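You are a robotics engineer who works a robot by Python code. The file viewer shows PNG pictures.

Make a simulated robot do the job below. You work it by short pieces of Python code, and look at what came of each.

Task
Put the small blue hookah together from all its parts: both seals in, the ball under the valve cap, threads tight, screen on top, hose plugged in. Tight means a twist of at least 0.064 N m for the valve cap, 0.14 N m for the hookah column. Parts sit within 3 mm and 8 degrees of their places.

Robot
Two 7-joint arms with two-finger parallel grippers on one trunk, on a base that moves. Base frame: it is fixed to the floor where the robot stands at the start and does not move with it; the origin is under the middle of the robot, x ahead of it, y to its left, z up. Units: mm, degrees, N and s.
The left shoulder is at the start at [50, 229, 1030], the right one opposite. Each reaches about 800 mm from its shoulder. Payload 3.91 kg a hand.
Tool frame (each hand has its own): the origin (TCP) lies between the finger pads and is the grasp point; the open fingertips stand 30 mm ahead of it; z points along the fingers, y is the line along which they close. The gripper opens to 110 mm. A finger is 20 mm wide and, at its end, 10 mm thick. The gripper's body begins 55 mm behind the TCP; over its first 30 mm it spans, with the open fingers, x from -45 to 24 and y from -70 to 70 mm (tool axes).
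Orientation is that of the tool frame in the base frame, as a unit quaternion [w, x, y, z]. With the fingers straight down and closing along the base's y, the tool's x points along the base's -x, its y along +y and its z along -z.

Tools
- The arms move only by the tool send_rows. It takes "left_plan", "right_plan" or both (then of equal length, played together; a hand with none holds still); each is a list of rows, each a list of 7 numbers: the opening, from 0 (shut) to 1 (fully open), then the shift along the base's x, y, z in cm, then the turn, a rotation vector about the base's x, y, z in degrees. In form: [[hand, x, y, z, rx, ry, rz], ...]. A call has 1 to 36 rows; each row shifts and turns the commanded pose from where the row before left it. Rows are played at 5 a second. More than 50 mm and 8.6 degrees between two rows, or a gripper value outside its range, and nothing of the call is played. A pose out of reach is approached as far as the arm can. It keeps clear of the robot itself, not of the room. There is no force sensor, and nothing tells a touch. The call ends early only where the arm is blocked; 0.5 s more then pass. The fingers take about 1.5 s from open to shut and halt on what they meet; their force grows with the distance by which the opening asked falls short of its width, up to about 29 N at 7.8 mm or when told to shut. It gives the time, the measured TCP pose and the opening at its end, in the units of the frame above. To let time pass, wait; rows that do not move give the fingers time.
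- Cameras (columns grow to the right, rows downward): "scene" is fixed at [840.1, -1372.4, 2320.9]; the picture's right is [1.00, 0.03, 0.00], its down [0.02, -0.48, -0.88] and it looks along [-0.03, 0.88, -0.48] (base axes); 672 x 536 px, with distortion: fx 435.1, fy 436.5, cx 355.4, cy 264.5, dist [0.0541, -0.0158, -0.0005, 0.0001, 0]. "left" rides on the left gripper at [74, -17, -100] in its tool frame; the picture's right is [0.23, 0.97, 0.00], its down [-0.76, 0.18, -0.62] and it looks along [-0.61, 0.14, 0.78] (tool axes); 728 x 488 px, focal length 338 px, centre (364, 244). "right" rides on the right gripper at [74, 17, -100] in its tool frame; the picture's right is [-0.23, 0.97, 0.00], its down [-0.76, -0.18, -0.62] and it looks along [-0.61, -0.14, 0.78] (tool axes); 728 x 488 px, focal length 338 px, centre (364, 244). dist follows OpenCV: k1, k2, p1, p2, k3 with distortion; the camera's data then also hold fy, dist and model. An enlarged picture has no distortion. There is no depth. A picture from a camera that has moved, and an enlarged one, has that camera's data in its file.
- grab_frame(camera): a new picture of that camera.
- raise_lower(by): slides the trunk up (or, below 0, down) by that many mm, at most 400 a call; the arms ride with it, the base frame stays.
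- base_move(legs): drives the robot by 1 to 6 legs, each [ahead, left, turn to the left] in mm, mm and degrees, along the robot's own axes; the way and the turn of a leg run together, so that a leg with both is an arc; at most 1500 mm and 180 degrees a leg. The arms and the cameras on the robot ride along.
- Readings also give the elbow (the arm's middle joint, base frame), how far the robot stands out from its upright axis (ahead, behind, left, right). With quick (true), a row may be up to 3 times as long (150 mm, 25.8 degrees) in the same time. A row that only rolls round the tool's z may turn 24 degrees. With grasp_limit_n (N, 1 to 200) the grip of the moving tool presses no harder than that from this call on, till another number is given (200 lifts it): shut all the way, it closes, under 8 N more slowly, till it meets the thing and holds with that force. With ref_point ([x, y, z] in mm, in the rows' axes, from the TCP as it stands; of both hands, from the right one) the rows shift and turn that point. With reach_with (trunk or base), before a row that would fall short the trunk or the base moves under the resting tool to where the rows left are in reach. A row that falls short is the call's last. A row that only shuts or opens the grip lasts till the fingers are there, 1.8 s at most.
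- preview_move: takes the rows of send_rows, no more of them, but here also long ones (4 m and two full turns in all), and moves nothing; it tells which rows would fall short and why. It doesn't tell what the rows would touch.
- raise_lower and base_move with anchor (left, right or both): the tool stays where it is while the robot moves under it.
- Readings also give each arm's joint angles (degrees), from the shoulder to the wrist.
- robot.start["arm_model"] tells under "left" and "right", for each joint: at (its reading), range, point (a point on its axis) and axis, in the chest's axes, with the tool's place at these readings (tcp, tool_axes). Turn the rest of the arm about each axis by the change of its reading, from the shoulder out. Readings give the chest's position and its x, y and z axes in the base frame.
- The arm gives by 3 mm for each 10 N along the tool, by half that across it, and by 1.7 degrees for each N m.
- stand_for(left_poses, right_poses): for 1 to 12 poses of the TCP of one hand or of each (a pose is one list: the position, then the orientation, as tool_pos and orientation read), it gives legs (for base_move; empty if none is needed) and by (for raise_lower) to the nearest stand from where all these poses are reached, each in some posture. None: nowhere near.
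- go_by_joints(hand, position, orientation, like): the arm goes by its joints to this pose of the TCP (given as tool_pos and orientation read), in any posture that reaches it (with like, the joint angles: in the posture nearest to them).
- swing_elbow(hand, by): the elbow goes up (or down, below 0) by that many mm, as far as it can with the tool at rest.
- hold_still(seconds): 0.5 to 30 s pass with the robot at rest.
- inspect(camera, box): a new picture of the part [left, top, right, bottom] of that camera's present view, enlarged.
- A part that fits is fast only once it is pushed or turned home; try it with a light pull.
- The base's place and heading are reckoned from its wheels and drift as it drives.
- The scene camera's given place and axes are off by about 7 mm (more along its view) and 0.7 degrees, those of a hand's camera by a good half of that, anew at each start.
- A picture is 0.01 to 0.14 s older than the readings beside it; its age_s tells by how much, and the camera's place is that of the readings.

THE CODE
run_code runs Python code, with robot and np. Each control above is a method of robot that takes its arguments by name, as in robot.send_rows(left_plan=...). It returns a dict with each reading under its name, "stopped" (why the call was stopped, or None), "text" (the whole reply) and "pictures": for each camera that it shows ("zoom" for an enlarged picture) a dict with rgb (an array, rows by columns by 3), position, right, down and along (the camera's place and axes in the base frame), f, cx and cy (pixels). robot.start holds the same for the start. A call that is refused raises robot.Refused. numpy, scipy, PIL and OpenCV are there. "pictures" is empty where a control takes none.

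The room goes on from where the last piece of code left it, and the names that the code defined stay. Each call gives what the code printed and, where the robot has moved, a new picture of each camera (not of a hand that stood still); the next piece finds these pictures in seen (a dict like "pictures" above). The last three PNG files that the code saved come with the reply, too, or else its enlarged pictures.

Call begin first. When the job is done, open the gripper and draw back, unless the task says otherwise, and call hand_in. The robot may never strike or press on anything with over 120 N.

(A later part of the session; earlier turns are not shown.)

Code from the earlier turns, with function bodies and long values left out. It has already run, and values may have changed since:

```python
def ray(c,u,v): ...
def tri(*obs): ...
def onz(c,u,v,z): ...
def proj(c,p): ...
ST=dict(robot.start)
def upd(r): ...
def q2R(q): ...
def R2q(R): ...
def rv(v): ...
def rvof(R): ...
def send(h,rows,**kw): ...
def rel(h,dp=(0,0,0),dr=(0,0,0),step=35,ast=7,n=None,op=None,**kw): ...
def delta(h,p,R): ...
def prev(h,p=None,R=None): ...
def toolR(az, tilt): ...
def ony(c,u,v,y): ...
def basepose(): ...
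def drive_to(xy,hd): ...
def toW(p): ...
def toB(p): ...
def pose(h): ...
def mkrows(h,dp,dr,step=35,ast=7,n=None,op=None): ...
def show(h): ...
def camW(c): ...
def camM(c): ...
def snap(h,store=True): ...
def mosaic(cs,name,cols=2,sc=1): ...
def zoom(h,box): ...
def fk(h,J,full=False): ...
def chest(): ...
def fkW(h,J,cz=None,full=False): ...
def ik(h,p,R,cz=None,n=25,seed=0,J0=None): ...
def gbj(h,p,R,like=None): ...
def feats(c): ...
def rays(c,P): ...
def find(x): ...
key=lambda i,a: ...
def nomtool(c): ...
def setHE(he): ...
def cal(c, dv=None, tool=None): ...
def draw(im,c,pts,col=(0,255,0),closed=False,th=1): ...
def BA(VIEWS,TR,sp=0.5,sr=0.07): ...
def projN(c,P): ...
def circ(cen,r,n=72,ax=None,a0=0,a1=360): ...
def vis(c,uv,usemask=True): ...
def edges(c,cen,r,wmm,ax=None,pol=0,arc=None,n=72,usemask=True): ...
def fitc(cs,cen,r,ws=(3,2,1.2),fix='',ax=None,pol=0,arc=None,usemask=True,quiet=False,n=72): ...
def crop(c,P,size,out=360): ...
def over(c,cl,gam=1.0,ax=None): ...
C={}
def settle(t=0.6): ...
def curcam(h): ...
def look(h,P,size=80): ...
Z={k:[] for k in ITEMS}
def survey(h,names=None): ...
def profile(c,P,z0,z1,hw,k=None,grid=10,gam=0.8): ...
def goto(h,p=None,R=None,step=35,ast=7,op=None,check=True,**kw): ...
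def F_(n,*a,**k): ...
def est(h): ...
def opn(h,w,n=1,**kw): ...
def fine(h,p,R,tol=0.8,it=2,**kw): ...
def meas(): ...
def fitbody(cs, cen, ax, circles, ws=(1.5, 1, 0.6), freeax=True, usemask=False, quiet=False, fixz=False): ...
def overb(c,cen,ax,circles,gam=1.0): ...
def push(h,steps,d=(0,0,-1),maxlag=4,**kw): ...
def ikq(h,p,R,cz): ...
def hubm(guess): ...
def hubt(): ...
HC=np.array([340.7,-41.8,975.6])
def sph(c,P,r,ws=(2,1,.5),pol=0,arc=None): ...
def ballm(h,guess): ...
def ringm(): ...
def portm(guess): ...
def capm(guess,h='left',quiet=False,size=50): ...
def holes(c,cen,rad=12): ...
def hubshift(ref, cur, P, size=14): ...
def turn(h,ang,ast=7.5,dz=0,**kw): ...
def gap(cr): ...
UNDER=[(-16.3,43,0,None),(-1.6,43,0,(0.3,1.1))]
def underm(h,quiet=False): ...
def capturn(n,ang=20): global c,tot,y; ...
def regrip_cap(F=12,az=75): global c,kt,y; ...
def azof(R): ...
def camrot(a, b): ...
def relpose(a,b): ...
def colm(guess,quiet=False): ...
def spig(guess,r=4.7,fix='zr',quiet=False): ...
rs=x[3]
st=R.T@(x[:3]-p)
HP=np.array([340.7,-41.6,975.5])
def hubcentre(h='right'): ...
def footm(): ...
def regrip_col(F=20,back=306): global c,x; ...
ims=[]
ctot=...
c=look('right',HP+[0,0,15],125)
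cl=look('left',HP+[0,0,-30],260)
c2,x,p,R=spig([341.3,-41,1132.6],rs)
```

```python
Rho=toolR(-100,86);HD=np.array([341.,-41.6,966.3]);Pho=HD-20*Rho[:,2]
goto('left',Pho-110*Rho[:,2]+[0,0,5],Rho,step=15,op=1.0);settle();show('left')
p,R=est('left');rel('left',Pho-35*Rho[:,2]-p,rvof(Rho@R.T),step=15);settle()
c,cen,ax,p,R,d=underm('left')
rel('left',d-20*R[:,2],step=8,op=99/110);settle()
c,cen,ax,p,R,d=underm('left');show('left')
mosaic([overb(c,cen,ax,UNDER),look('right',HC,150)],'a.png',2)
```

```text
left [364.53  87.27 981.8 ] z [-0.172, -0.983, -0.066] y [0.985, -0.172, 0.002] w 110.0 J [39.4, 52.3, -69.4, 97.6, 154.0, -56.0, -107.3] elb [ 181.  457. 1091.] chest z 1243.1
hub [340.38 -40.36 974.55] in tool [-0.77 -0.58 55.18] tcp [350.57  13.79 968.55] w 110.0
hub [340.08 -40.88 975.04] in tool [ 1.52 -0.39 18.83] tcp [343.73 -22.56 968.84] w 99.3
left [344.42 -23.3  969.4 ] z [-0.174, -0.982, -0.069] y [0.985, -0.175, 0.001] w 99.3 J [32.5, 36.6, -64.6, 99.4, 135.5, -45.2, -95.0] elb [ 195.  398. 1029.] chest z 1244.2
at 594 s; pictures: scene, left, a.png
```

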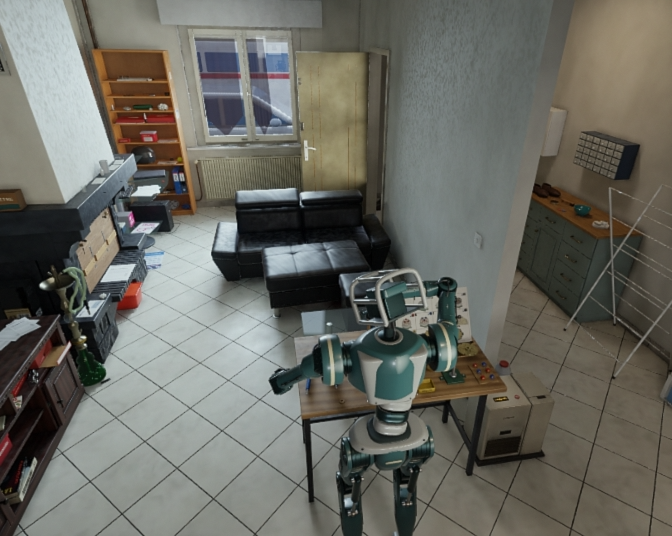

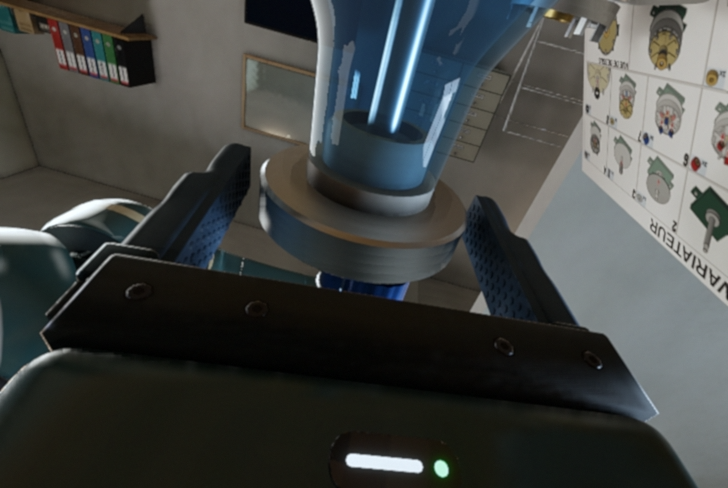

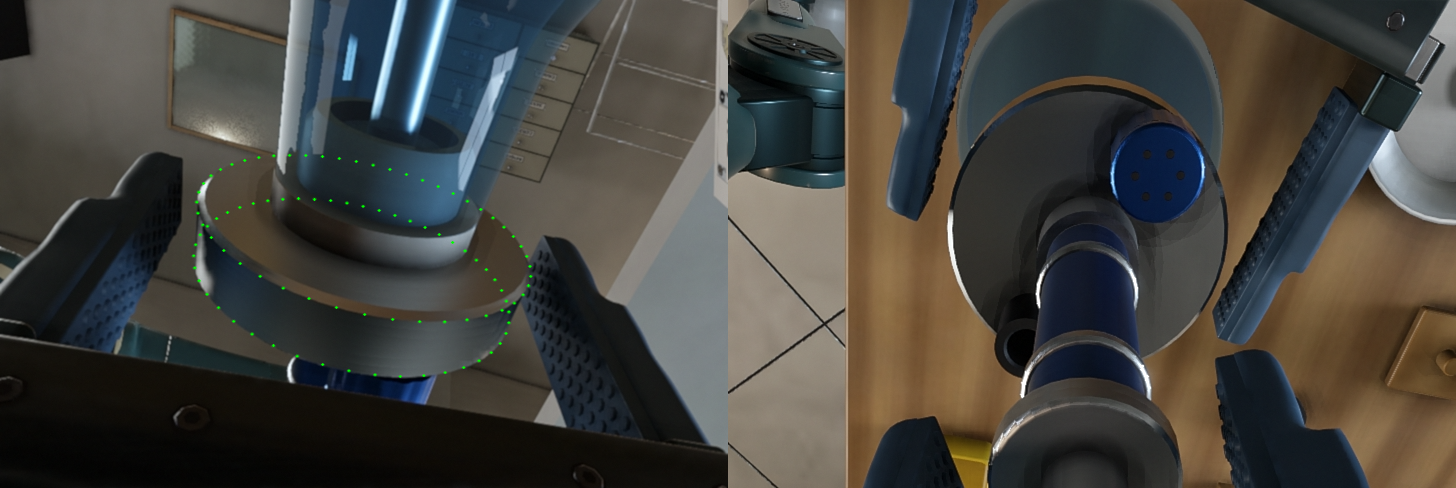

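```python
opn('left',0,grasp_limit_n=200);settle(1.2);c,cen,ax,p,R,d=underm('left')
def laz(): 
    R=est('left')[1];return np.degrees(np.arctan2(R[1,2],R[0,2]))
def regrip_col(topz,F=15,back=306):
    global c,x
    opn('right',48);settle(0.8)
    turn('right',back,ast=8);settle();p,R=est('right');Rt=toolR(azof(R),0)
    c,x,p,R=spig(np.r_[x[:2],topz],rs,quiet=True)
    for k in range(3):
        d=x[:3]-[0,0,15]-p;dr=rvof(Rt@R.T)
        if np.linalg.norm(d[:2])<0.5 and abs(d[2])<1.5 and np.linalg.norm(dr)<0.3: break
        rel('right',d,dr if np.linalg.norm(dr)>0.3 else (0,0,0));settle();c,x,p,R=spig(x[:3],rs,quiet=True)
    print('before close',R.T@(x[:3]-p),R[:,2].round(4).tolist())
    opn('right',0,grasp_limit_n=F);settle(1.2);c,x,p,R=spig(x[:3],rs)
def colturn(n,ang,stop=0.9):
    global ctot
    a0=azof(est('right')[1]);l0=laz();cum=0;hit=0
    for k in range(n):
        if ST['right_joint angles'][6]+ang>167: print('end of stroke');return False
        turn('right',-ang,ast=5,dz=-1.5*ang/360);settle();cum+=ang;ctot+=ang;p,R=est('right')
        lag=(azof(R)-(a0-cum)+180)%360-180;ld=l0-laz()
        print(cum,'lag %.2f left give %.2f'%(lag,ld),p,ST['right_grip_width'],ST['left_grip_width'],ST['right_joint angles'][6])
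        hit=hit+1 if lag+ld>stop else 0
        if hit>=2: return True
    return False
regrip_col(1132.6);print(colturn(15,20.4))
c=look('right',HP+[0,0,15],125);mosaic([c],'a.png',1)
```

```text
hub [340.23 -40.81 974.94] in tool [ 1.56 -0.3  18.8 ] tcp [343.77 -22.5  968.79] w 84.8
before close [ -0.79   0.02 -14.22] [-0.0029, -0.0023, -1.0]
spigot [ 341.41  -40.16 1132.6     5.39] tool [ -0.8   -0.06 -14.22] tcp [ 341.81  -39.53 1118.38] w 33.3
20.4 lag 0.01 left give -0.00 [ 341.58  -39.58 1119.13] 33.3 84.8 -125.9
40.8 lag 0.06 left give 0.06 [ 341.23  -40.11 1119.18] 33.3 84.8 -105.6
61.199999999999996 lag -0.04 left give 0.01 [ 341.93  -41.39 1118.52] 33.3 84.8 -85.2
81.6 lag -0.05 left give -0.07 [ 341.97  -41.04 1118.14] 33.3 84.8 -64.9
102.0 lag 0.06 left give -0.04 [ 341.11  -41.18 1118.3 ] 33.3 84.8 -44.6
122.4 lag 0.05 left give 0.01 [ 341.68  -41.04 1118.05] 33.3 84.8 -24.1
142.8 lag 0.11 left give -0.05 [ 341.52  -41.55 1118.43] 33.3 84.8 -4.1
163.20000000000002 lag 0.10 left give -0.13 [ 341.22  -40.99 1117.99] 33.3 84.8 16.5
183.60000000000002 lag -0.29 left give -0.03 [ 341.    -40.79 1117.61] 33.3 84.8 37.2
204.00000000000003 lag -0.20 left give -0.17 [ 340.92  -40.83 1118.28] 33.3 84.8 57.3
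224.40000000000003 lag -0.31 left give -0.08 [ 340.43  -40.35 1117.62] 33.3 84.8 77.5
244.80000000000004 lag -0.10 left give -0.10 [ 341.    -40.35 1117.34] 33.3 84.8 97.4
265.20000000000005 lag -0.17 left give -0.04 [ 340.47  -39.79 1117.32] 33.3 84.8 117.6
285.6 lag -0.16 left give -0.17 [ 341.49  -39.05 1117.04] 33.3 84.8 138.0
306.0 lag 0.21 left give -0.09 [ 340.66  -39.92 1117.03] 33.3 84.8 157.8
False
at 642 s; pictures: scene, right, left, a.png
```

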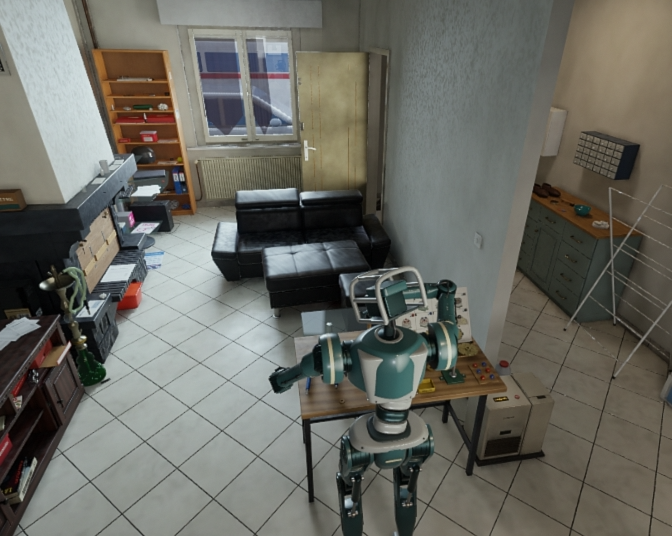

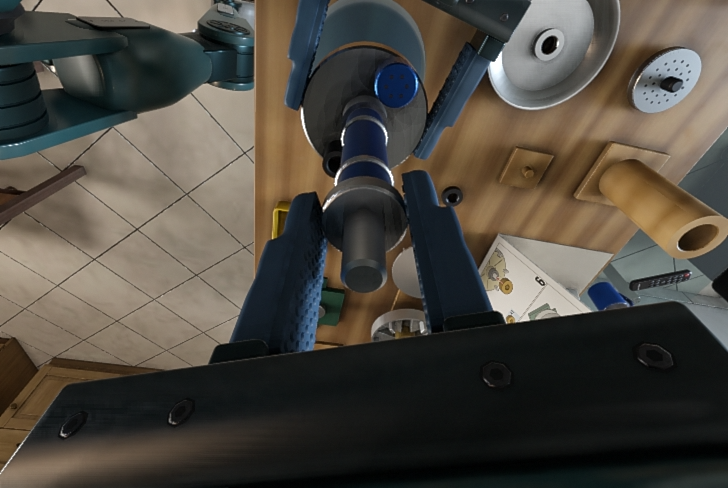

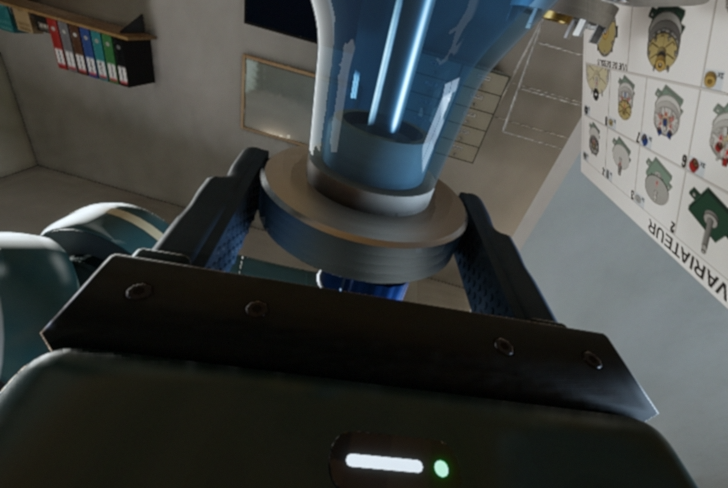

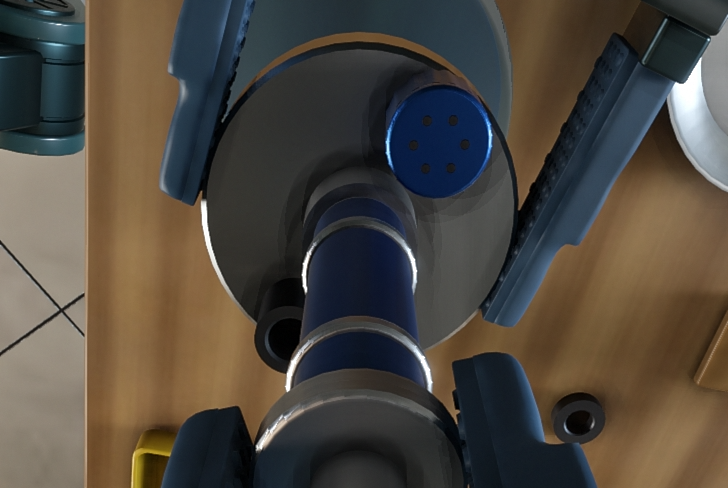

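```python
regrip_col(1131.4);print(colturn(20,15,0.7))
c=look('right',HP+[0,0,15],125);mosaic([c],'a.png',1)
```

```text
before close [  0.07  -0.07 -16.07] [-0.001, 0.0012, -1.0]
spigot [ 342.87  -40.15 1131.4     5.39] tool [  0.7    0.35 -16.07] tcp [ 342.2   -40.56 1115.33] w 33.1
15 lag 0.12 left give -0.13 [ 341.28  -41.64 1116.18] 33.1 84.8 -131.4
30 lag -0.17 left give -0.12 [ 341.57  -40.88 1116.24] 33.1 84.8 -116.3
45 lag 0.08 left give -0.04 [ 341.14  -41.24 1117.25] 33.1 84.8 -101.5
60 lag 0.15 left give -0.03 [ 341.97  -41.   1115.81] 33.1 84.8 -86.5
75 lag 0.31 left give -0.01 [ 341.37  -41.67 1116.55] 33.1 84.8 -71.7
90 lag 0.51 left give 0.40 [ 341.52  -41.93 1115.85] 33.6 84.8 -56.8
105 lag 0.65 left give 0.28 [ 341.61  -42.22 1115.63] 33.0 84.8 -42.0
True
at 669 s; pictures: scene, right, left, a.png
```

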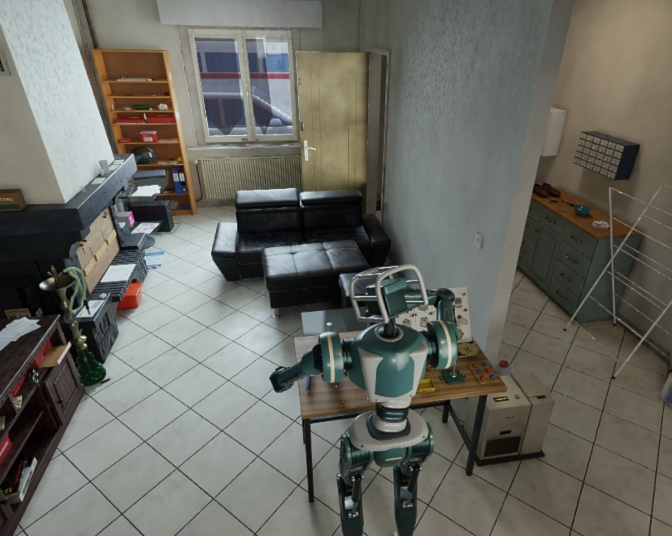

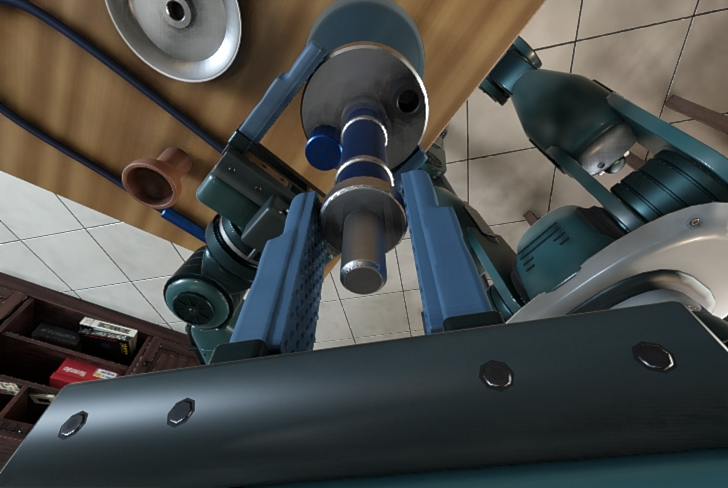

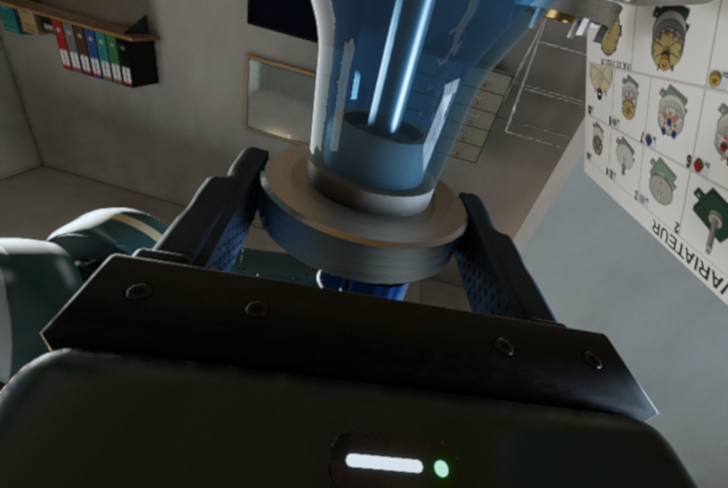

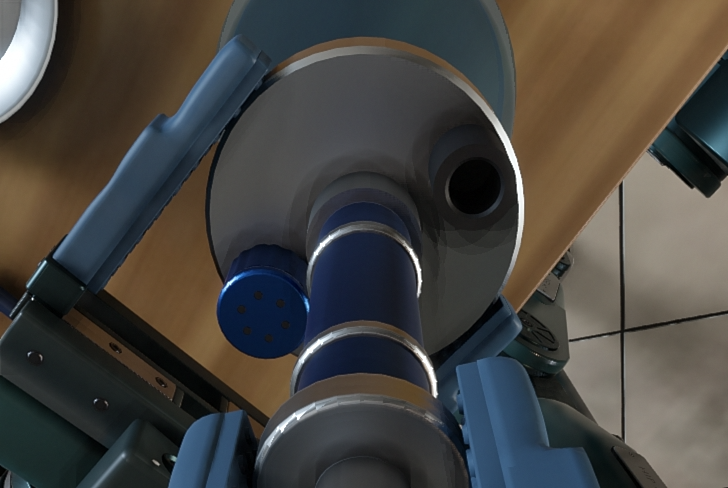

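```python
send('right',[[0,0,0,0,0,0,0]]*3,grasp_limit_n=22);print(ST['right_grip_width'])
l0=laz();colturn(2,6,9)
l1=laz();a1=azof(est('right')[1]);opn('right',48);settle(1.0);print('spring back left %.2f right %.2f'%(laz()-l1,a1-azof(est('right')[1])))
c,cen,ax,p,R,d=underm('left')
opn('left',108);settle(0.8);rel('left',-110*Rho[:,2],step=15)
goto('left',[430,115,1030],toolR(-120,48),step=20);settle()
cl=look('left',HP+[0,0,5],100);mosaic([profile(cl,HP,935,1015,50,k=7,grid=5),look('right',HP+[0,0,15],125)],'a.png',2)
```

```text
32.9
6 lag 0.59 left give 0.36 [ 340.97  -41.92 1115.92] 32.8 84.8 -36.6
12 lag 0.03 left give 0.34 [ 340.73  -41.91 1115.98] 33.3 84.8 -30.0
spring back left 0.67 right 0.55
hub [338.9  -40.78 974.54] in tool [ 1.47 -0.32 18.83] tcp [342.52 -22.45 968.32] w 84.8
at 681 s; pictures: scene, right, left, a.png
```

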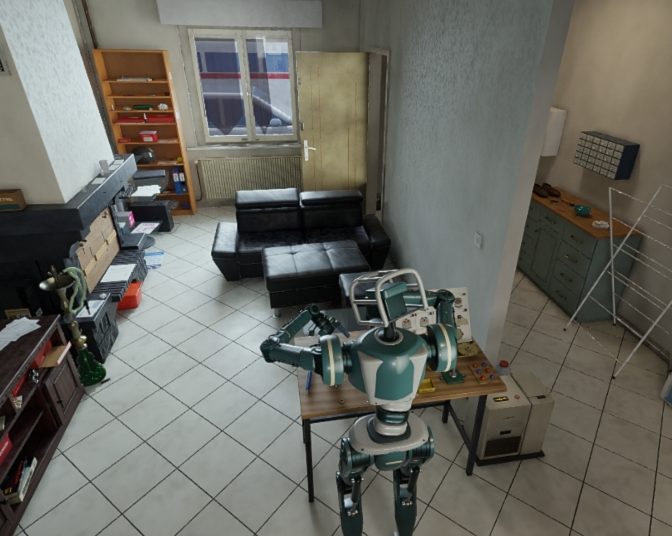

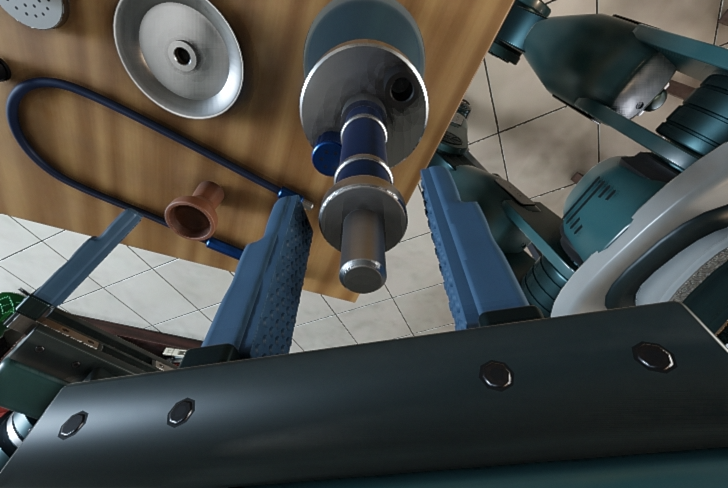

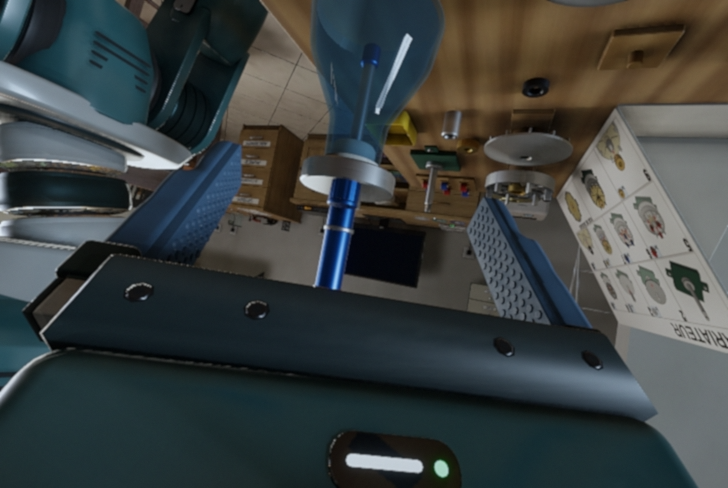

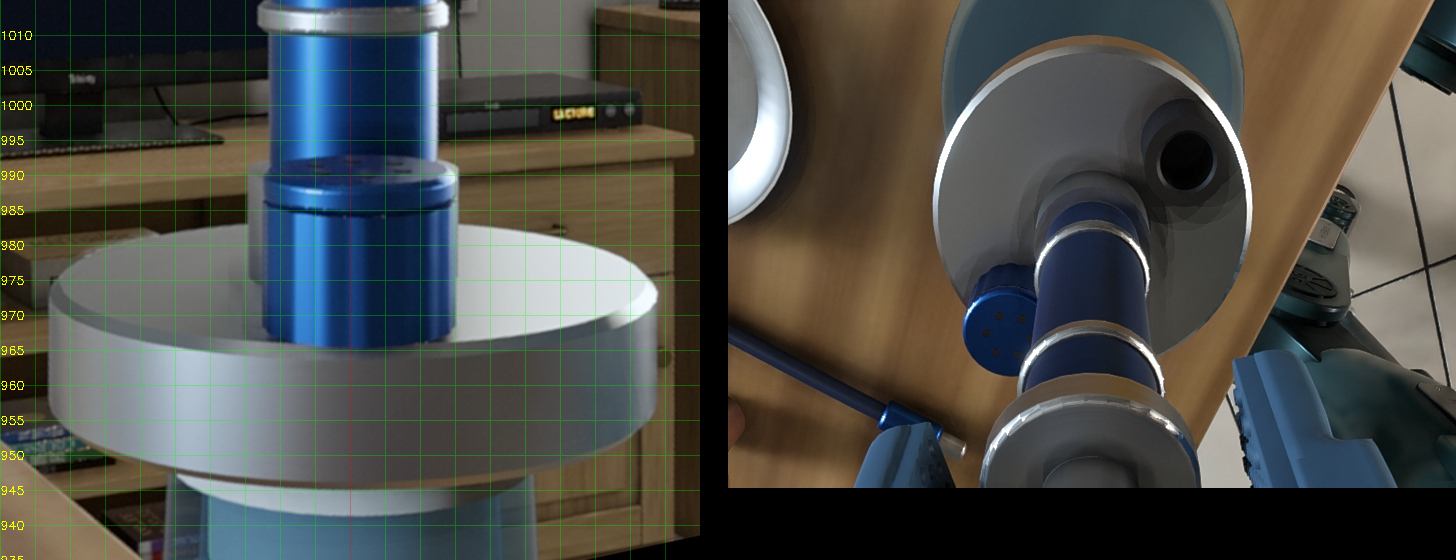

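```python
c,x,p,R=spig(np.r_[340.5,-41.3,1131.0],rs)
for k in range(2):
    d=x[:3]-[0,0,15]-p
    if np.linalg.norm(d[:2])<0.45: break
    rel('right',d);settle();c,x,p,R=spig(x[:3],rs)
opn('right',0,grasp_limit_n=22);settle(1.2)
for k in range(3):
    turn('right',-47,ast=4);settle();print(est('right')[0],ST['right_joint angles'][6])
opn('right',50);settle(1.0)
cl=look('left',HP+[0,0,5],100);c=look('right',HP+[0,0,15],125);mosaic([profile(cl,HP,935,1015,50,k=7,grid=5),c],'a.png',2)
```

```text
spigot [ 341.05  -41.3  1131.      5.39] tool [ -0.28  -0.48 -14.39] tcp [ 340.8   -41.75 1116.61] w 47.9
spigot [ 340.59  -41.68 1131.      5.39] tool [ -0.35   1.77 -16.3 ] tcp [ 342.28  -40.95 1114.71] w 47.9
spigot [ 340.68  -41.86 1131.      5.39] tool [ -0.49  -0.44 -14.67] tcp [ 340.58  -42.48 1116.33] w 47.9
[ 340.82  -42.44 1115.88] 17.4
[ 340.61  -41.52 1116.16] 64.4
[ 340.54  -41.94 1116.97] 111.0
at 697 s; pictures: scene, right, a.png
```

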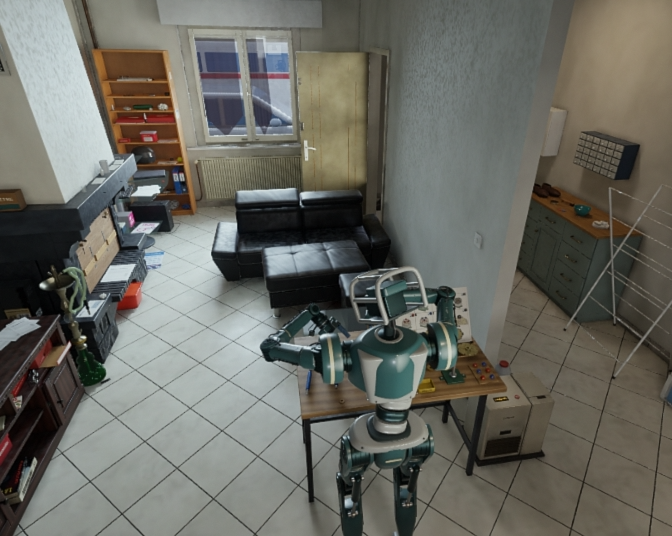

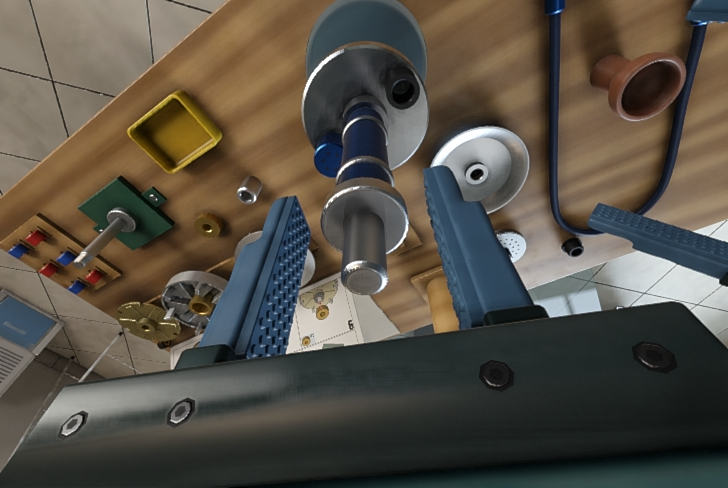

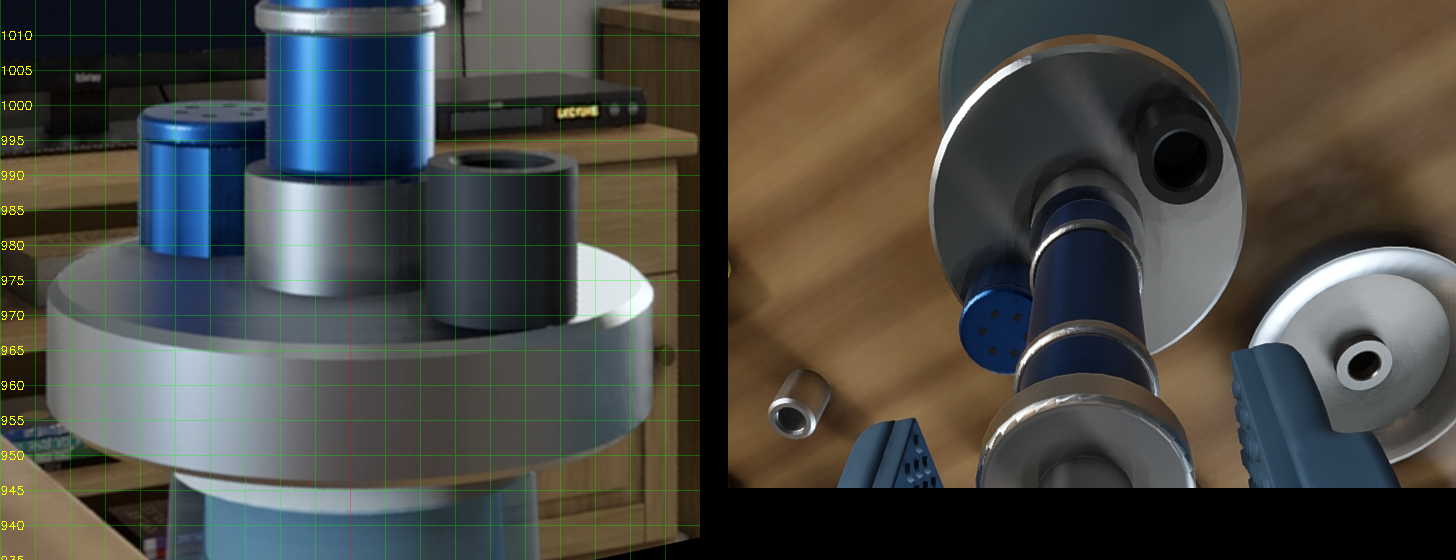

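```python
def armclear(h,top=1135,rad=20):
    P,R,pts=fkW(h,ST[h+'_joint angles'],None,True);segs=[(pts[1],pts[3]),(pts[3],pts[5])];out=[]
    for a,b in segs:
        Q=a+np.linspace(0,1,40)[:,None]*(b-a);dr=np.maximum(np.linalg.norm(Q[:,:2]-HP[:2],axis=1)-rad,0);dz=np.maximum(Q[:,2]-top,0);out.append(round(np.hypot(dr,dz).min()))
    return out
rel('right',(0,0,70),step=12);goto('right',[345,-130,1195],toolR(40,10),op=1.0);goto('right',[350,-215,1160],toolR(90,52));settle();show('right')
goto('left',[440,110,1050],toolR(-60,5),op=44/110)
Rt=toolR(-30,0);T0=np.array([521,16.3,810.])
goto('left',[T0[0],T0[1]+10,960],Rt);print(armclear('left'))
goto('left',[T0[0],T0[1],870],Rt,step=15);settle();show('left');print(armclear('left'))
c=look('left',T0,70);Z['tray'].append(c)
F_('tray_bo',[c],T0,14,fix='r',usemask=False,ws=(1.5,.8,.4),pol=0);F_('tray_fl',[c],np.r_[C['tray_bo'][:2],802.5],14,fix='xyr',usemask=False,ws=(2,1,.5),arc=(0.5,1.1))
cr=look('right',[340.7,-41.7,1120],80)
mosaic([over(c,[C['tray_bo'],C['tray_fl']]),profile(cr,[340.7,-41.7],1085,1145,25,k=8,grid=5)],'a.png',2)
```

```text
right [ 350.81 -215.33 1157.7 ] z [0.001, 0.791, -0.611] y [-1.0, 0.007, 0.008] w 109.9 J [63.9, 81.8, -55.0, 121.5, 133.5, -67.2, -55.7] elb [ 110. -535. 1223.] chest z 1239.6
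[294, 170]
left [520.39  15.95 870.4 ] z [-0.001, 0.006, -1.0] y [0.499, 0.867, 0.005] w 44.4 J [70.0, 6.3, -91.4, 59.6, 74.1, -77.4, 25.3] elb [ 339.  240. 1133.] chest z 1239.1
[264, 155]
tray_bo fit [520.1   16.6  809.69  14.  ] n 71 views 1 med 0.03
tray_fl fit [520.1   16.6  801.99  14.  ] n 22 views 1 med 0.02
at 710 s; pictures: scene, right, left, a.png
```

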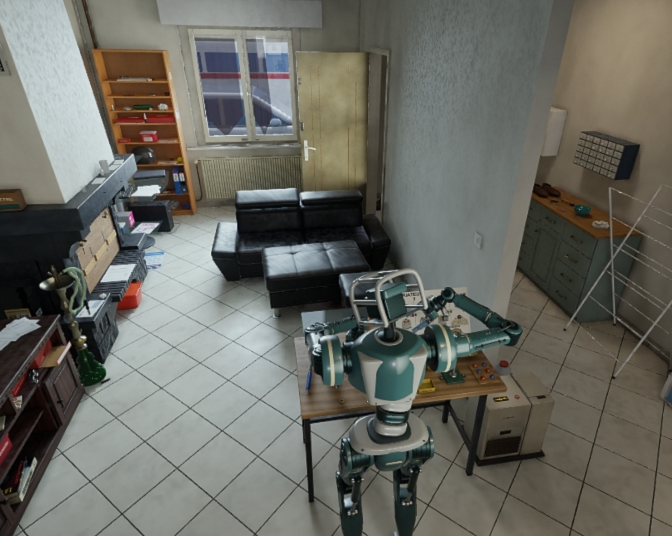

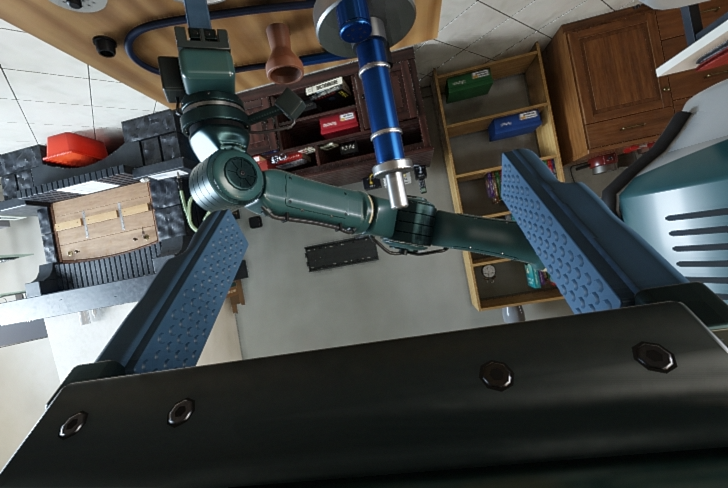

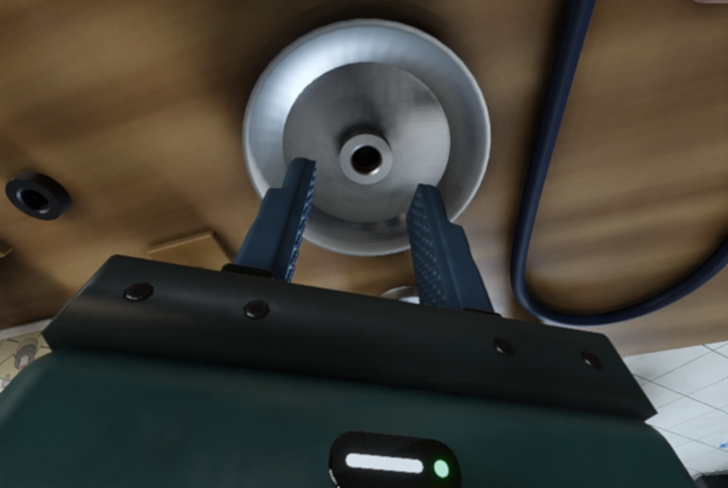

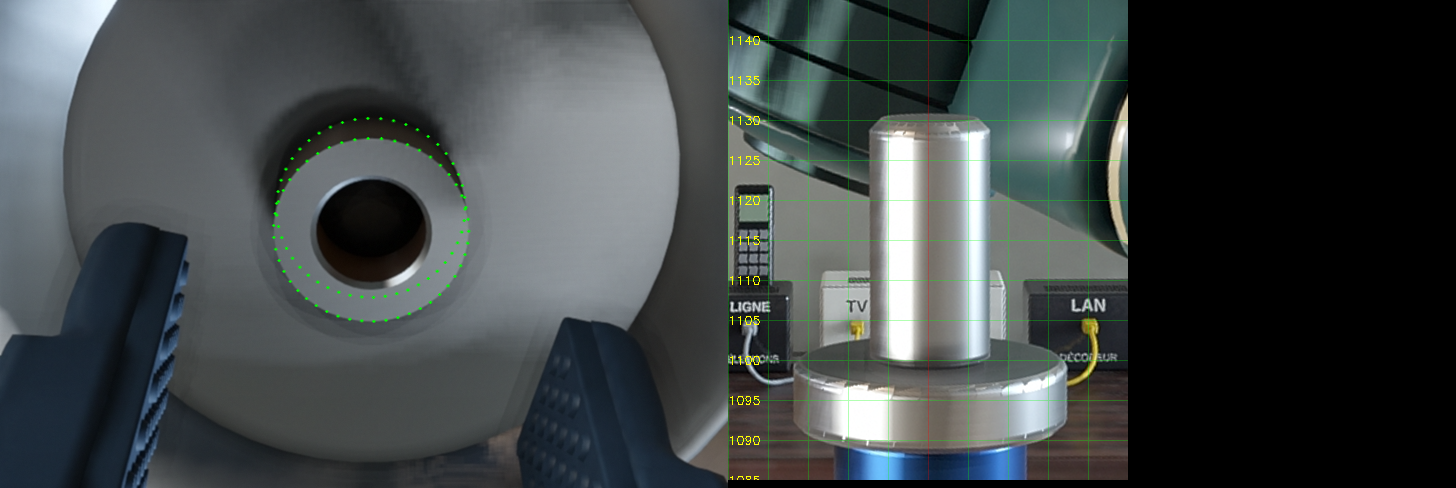

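```python
def circm(h,guess,r,fix='r',size=60,ws=(1.5,.8,.4),quiet=False,**kw):
    p,R=est(h);c=look(h,guess,size);x=fitc([c],guess,r,fix=fix,usemask=False,ws=ws,quiet=True,**kw)
    if not quiet: print('circle',x,'tool',R.T@(x[:3]-p),'tcp',p,'w',ST[h+'_grip_width'])
    return c,x,p,R
c,x,p,R=circm('left',C['tray_bo'][:3],14)
rel('left',x[:3]+[0,0,31]-p,rvof(Rt@R.T),step=6,op=40/110);settle();c,x,p,R=circm('left',x[:3],14)
rel('left',x[:3]+[0,0,24.5]-p,step=3);settle();c,x,p,R=circm('left',x[:3],14)
d=x[:3]-p;d[2]=0;d+=0.27*R[:,1]
if np.linalg.norm(d)>0.7: rel('left',d);settle();c,x,p,R=circm('left',x[:3],14)
opn('left',0,grasp_limit_n=200);settle(1.2)
rel('left',(0,0,15),step=3);settle();c,x,p,R=circm('left',x[:3]+[0,0,15],14,ws=(2,1,.4))
c=look('left',x[:3],150)
TRAY=[(0,14,0,None),(0,8.8,0,None)]
mosaic([over(c,[x])],'a.png',1)
```

```text
circle [520.14  16.61 809.61  14.  ] tool [ 0.71  0.81 61.75] tcp [520.43  15.17 871.35] w 44.4
circle [520.1   16.61 811.03  14.  ] tool [ 0.32  0.38 31.47] tcp [520.2   16.17 842.51] w 40.5
circle [520.23  16.64 809.88  14.  ] tool [ 0.5  -0.24 24.87] tcp [520.8   16.64 834.74] w 40.5
circle [520.33  16.78 823.37  14.  ] tool [ 0.47 -0.3  25.05] tcp [520.92  16.82 848.42] w 27.2
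at 718 s; pictures: scene, left, a.png
```

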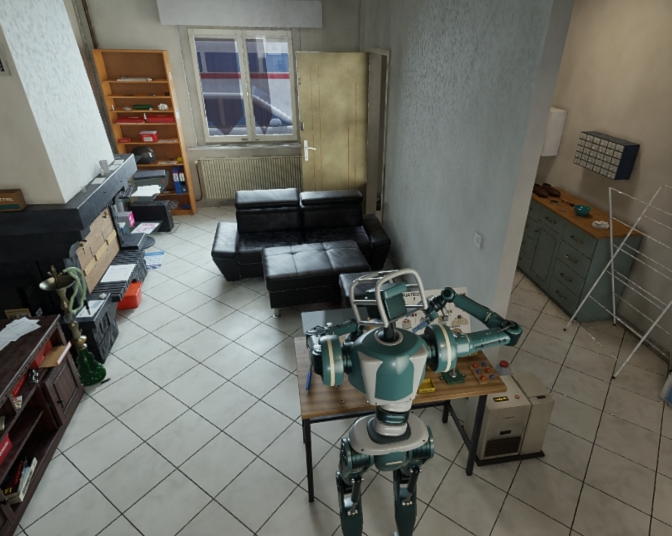

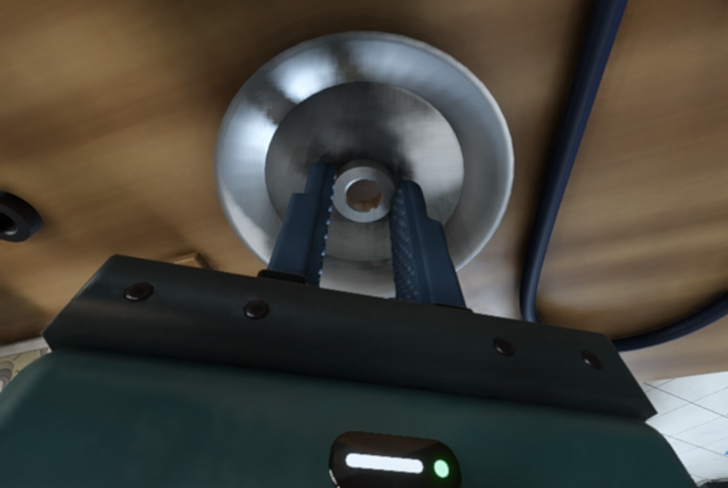

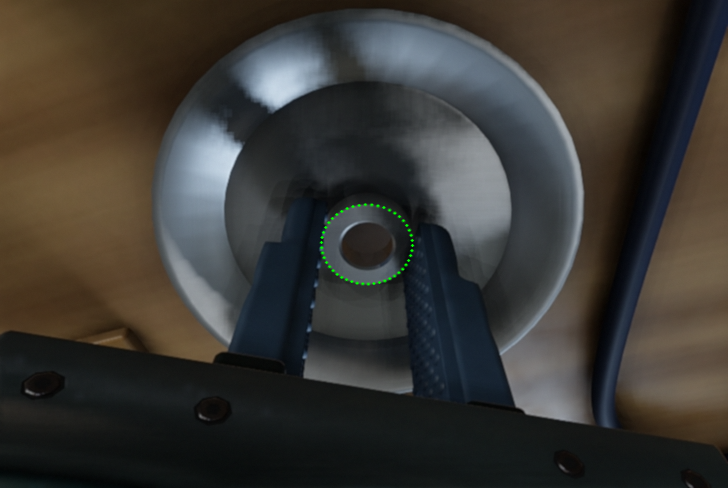

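```python
tt=R.T@(x[:3]-p);SP=np.array([340.7,-41.7,1130.5]);Rt=toolR(0,0)
goto('left',[505,40,950],toolR(-25,0),step=20);goto('left',[420,90,1185],toolR(-10,0),step=22);goto('left',[SP[0],SP[1]+95,1185],Rt,step=20);settle();show('left')
c,x,p,R=circm('left',SP,5.39,fix='zr',size=60,ws=(1.5,.8,.4))
mosaic([over(c,[x,np.r_[x[:2],1099,17]])],'a.png',1)
```

```text
left [ 339.2    53.86 1183.6 ] z [-0.005, 0.003, -1.0] y [0.001, 1.0, 0.003] w 27.2 J [105.9, 26.8, -81.1, 114.1, 110.0, -98.5, 89.7] elb [ 323.  348. 1324.] chest z 1243.2
circle [ 341.02  -42.29 1130.5     5.39] tool [ -2.12 -95.75  53.91] tcp [ 339.29   53.39 1184.54] w 27.2
at 724 s; pictures: scene, left, a.png
```

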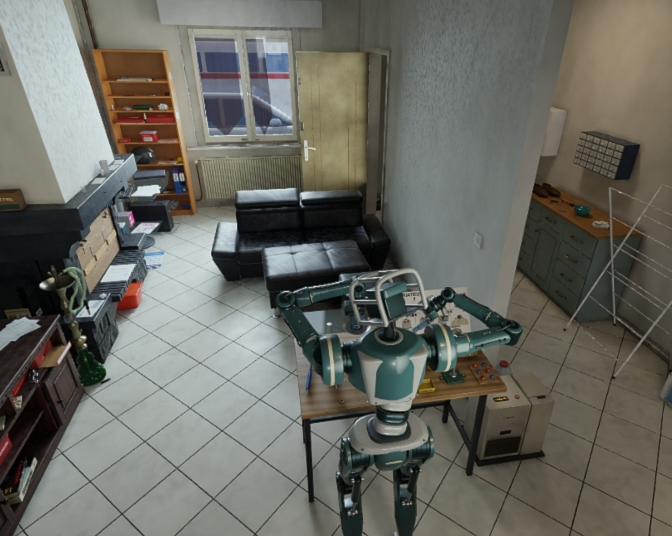

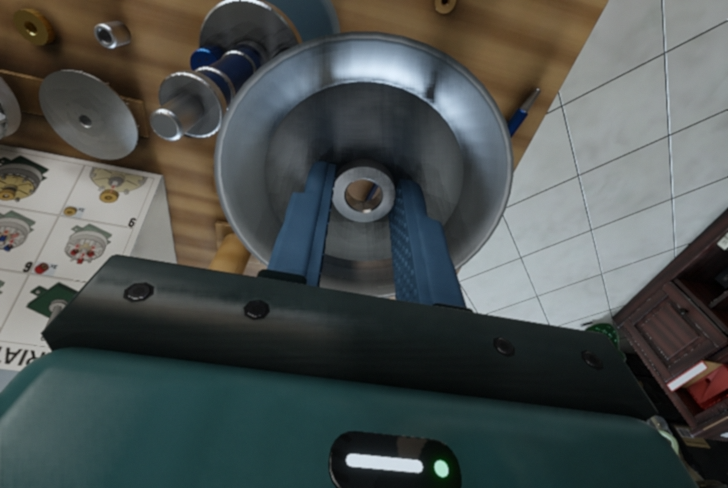

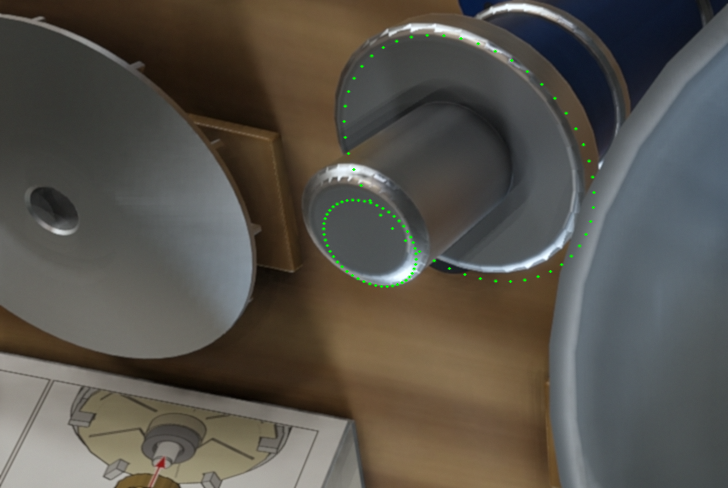

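```python
x=fitc([c],onz(c,361,230,1130.5),5.39,fix='zr',usemask=False,ws=(.7,.4));im1=over(c,[x,np.r_[x[:2],1099,17]]);SL=x[:3].copy()
rel('left',np.r_[SL[:2],1130.5+11+8]-(p+R@tt),rvof(Rt@R.T),step=12);settle()
p,R=est('left');print(p+R@tt)
goto('right',[350,-215,1125],toolR(90,60));settle()
cr=look('right',SP+[0,0,5],60);c,x,p,R=circm('left',p+R@tt,14)
mosaic([im1,over(c,[x]),profile(cr,SP,1105,1160,25,k=8.8,grid=5)],'a.png',2)
```

```text
fit [ 339.86  -43.22 1130.5     5.39] n 47 views 1 med 0.1
[ 341.67  -43.66 1149.82]
circle [ 341.58  -43.58 1149.79   14.  ] tool [ 0.47 -0.28 25.03] tcp [ 342.15  -43.35 1174.82] w 27.2
at 728 s; pictures: scene, right, left, a.png
```

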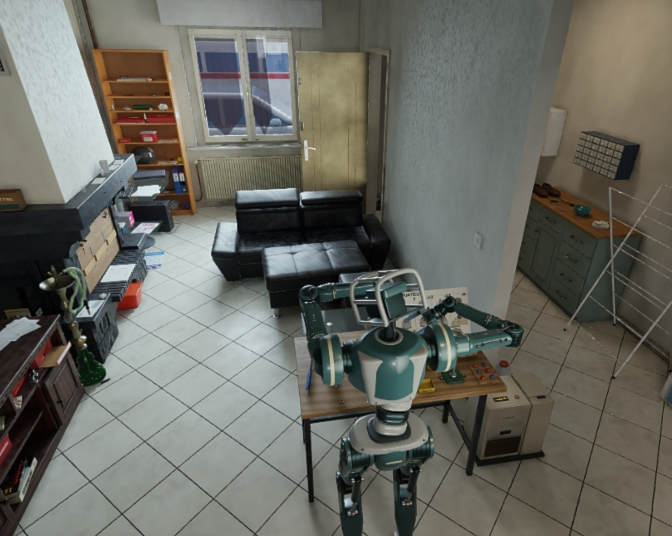

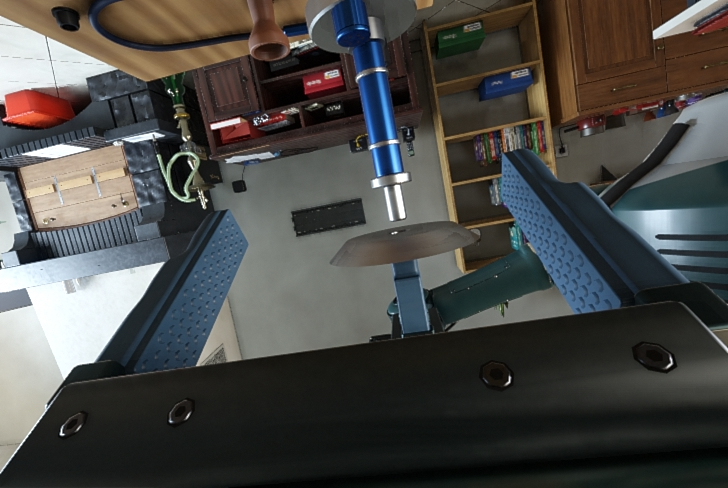

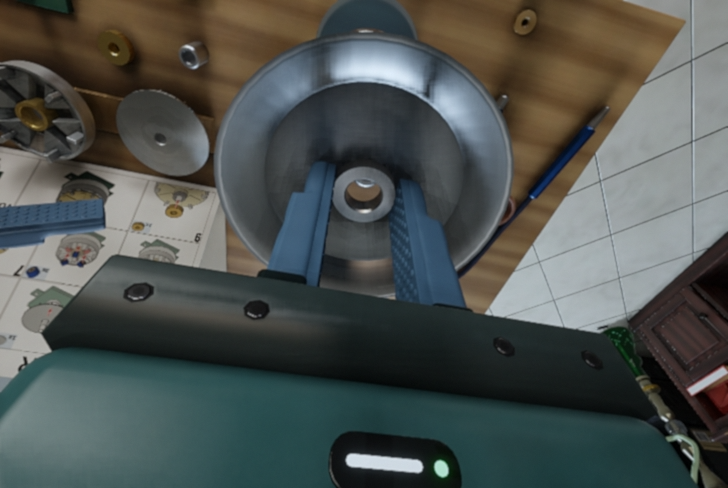

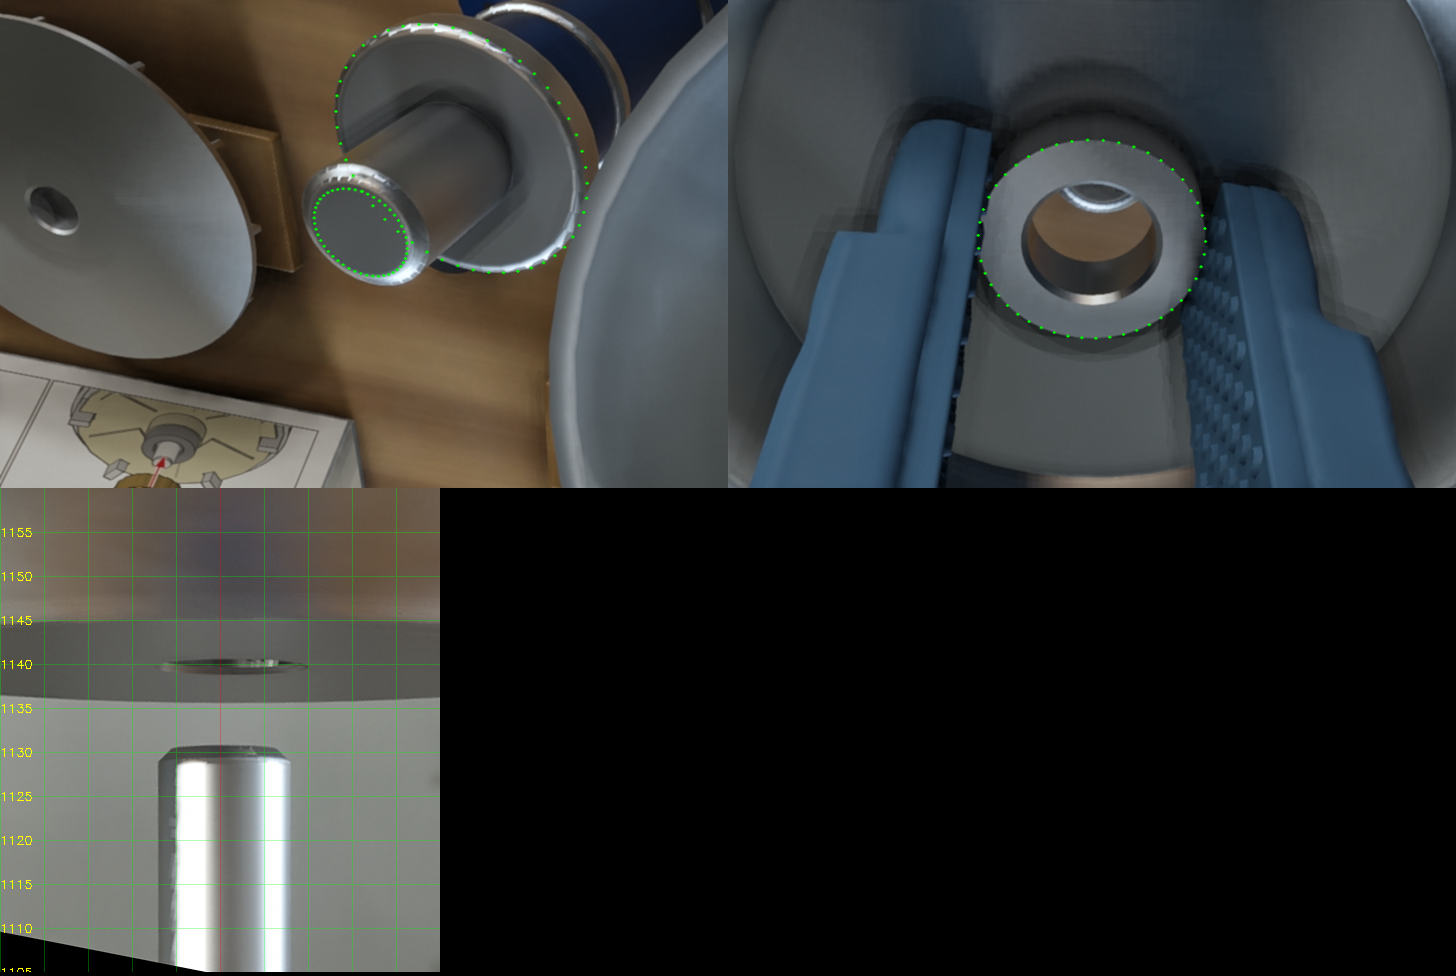

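```python
rel('left',(-1.1,0.5,-6.5),step=3);settle();p,R=est('left')
c,x,p,R=circm('left',p+R@tt,14,size=40)
g=np.r_[x[:2],1130.5]
xs=fitc([c],g,5.39,fix='zr',usemask=False,ws=(1.5,.8,.4),arc=(-1.1,-0.3),n=144);print(x[:3]-xs[:3])
cr=look('right',SP+[0,0,5],60)
mosaic([over(c,[x,xs]),profile(cr,SP,1105,1160,25,k=8.8,grid=5)],'a.png',2)
```

```text
circle [ 339.02  -43.33 1143.11   14.  ] tool [ 0.39 -0.27 25.17] tcp [ 339.51  -43.09 1168.27] w 27.2
fit [ 340.92  -42.53 1130.5     5.39] n 53 views 1 med 0.07
[-1.9  -0.8  12.61]
at 730 s; pictures: scene, left, a.png
```

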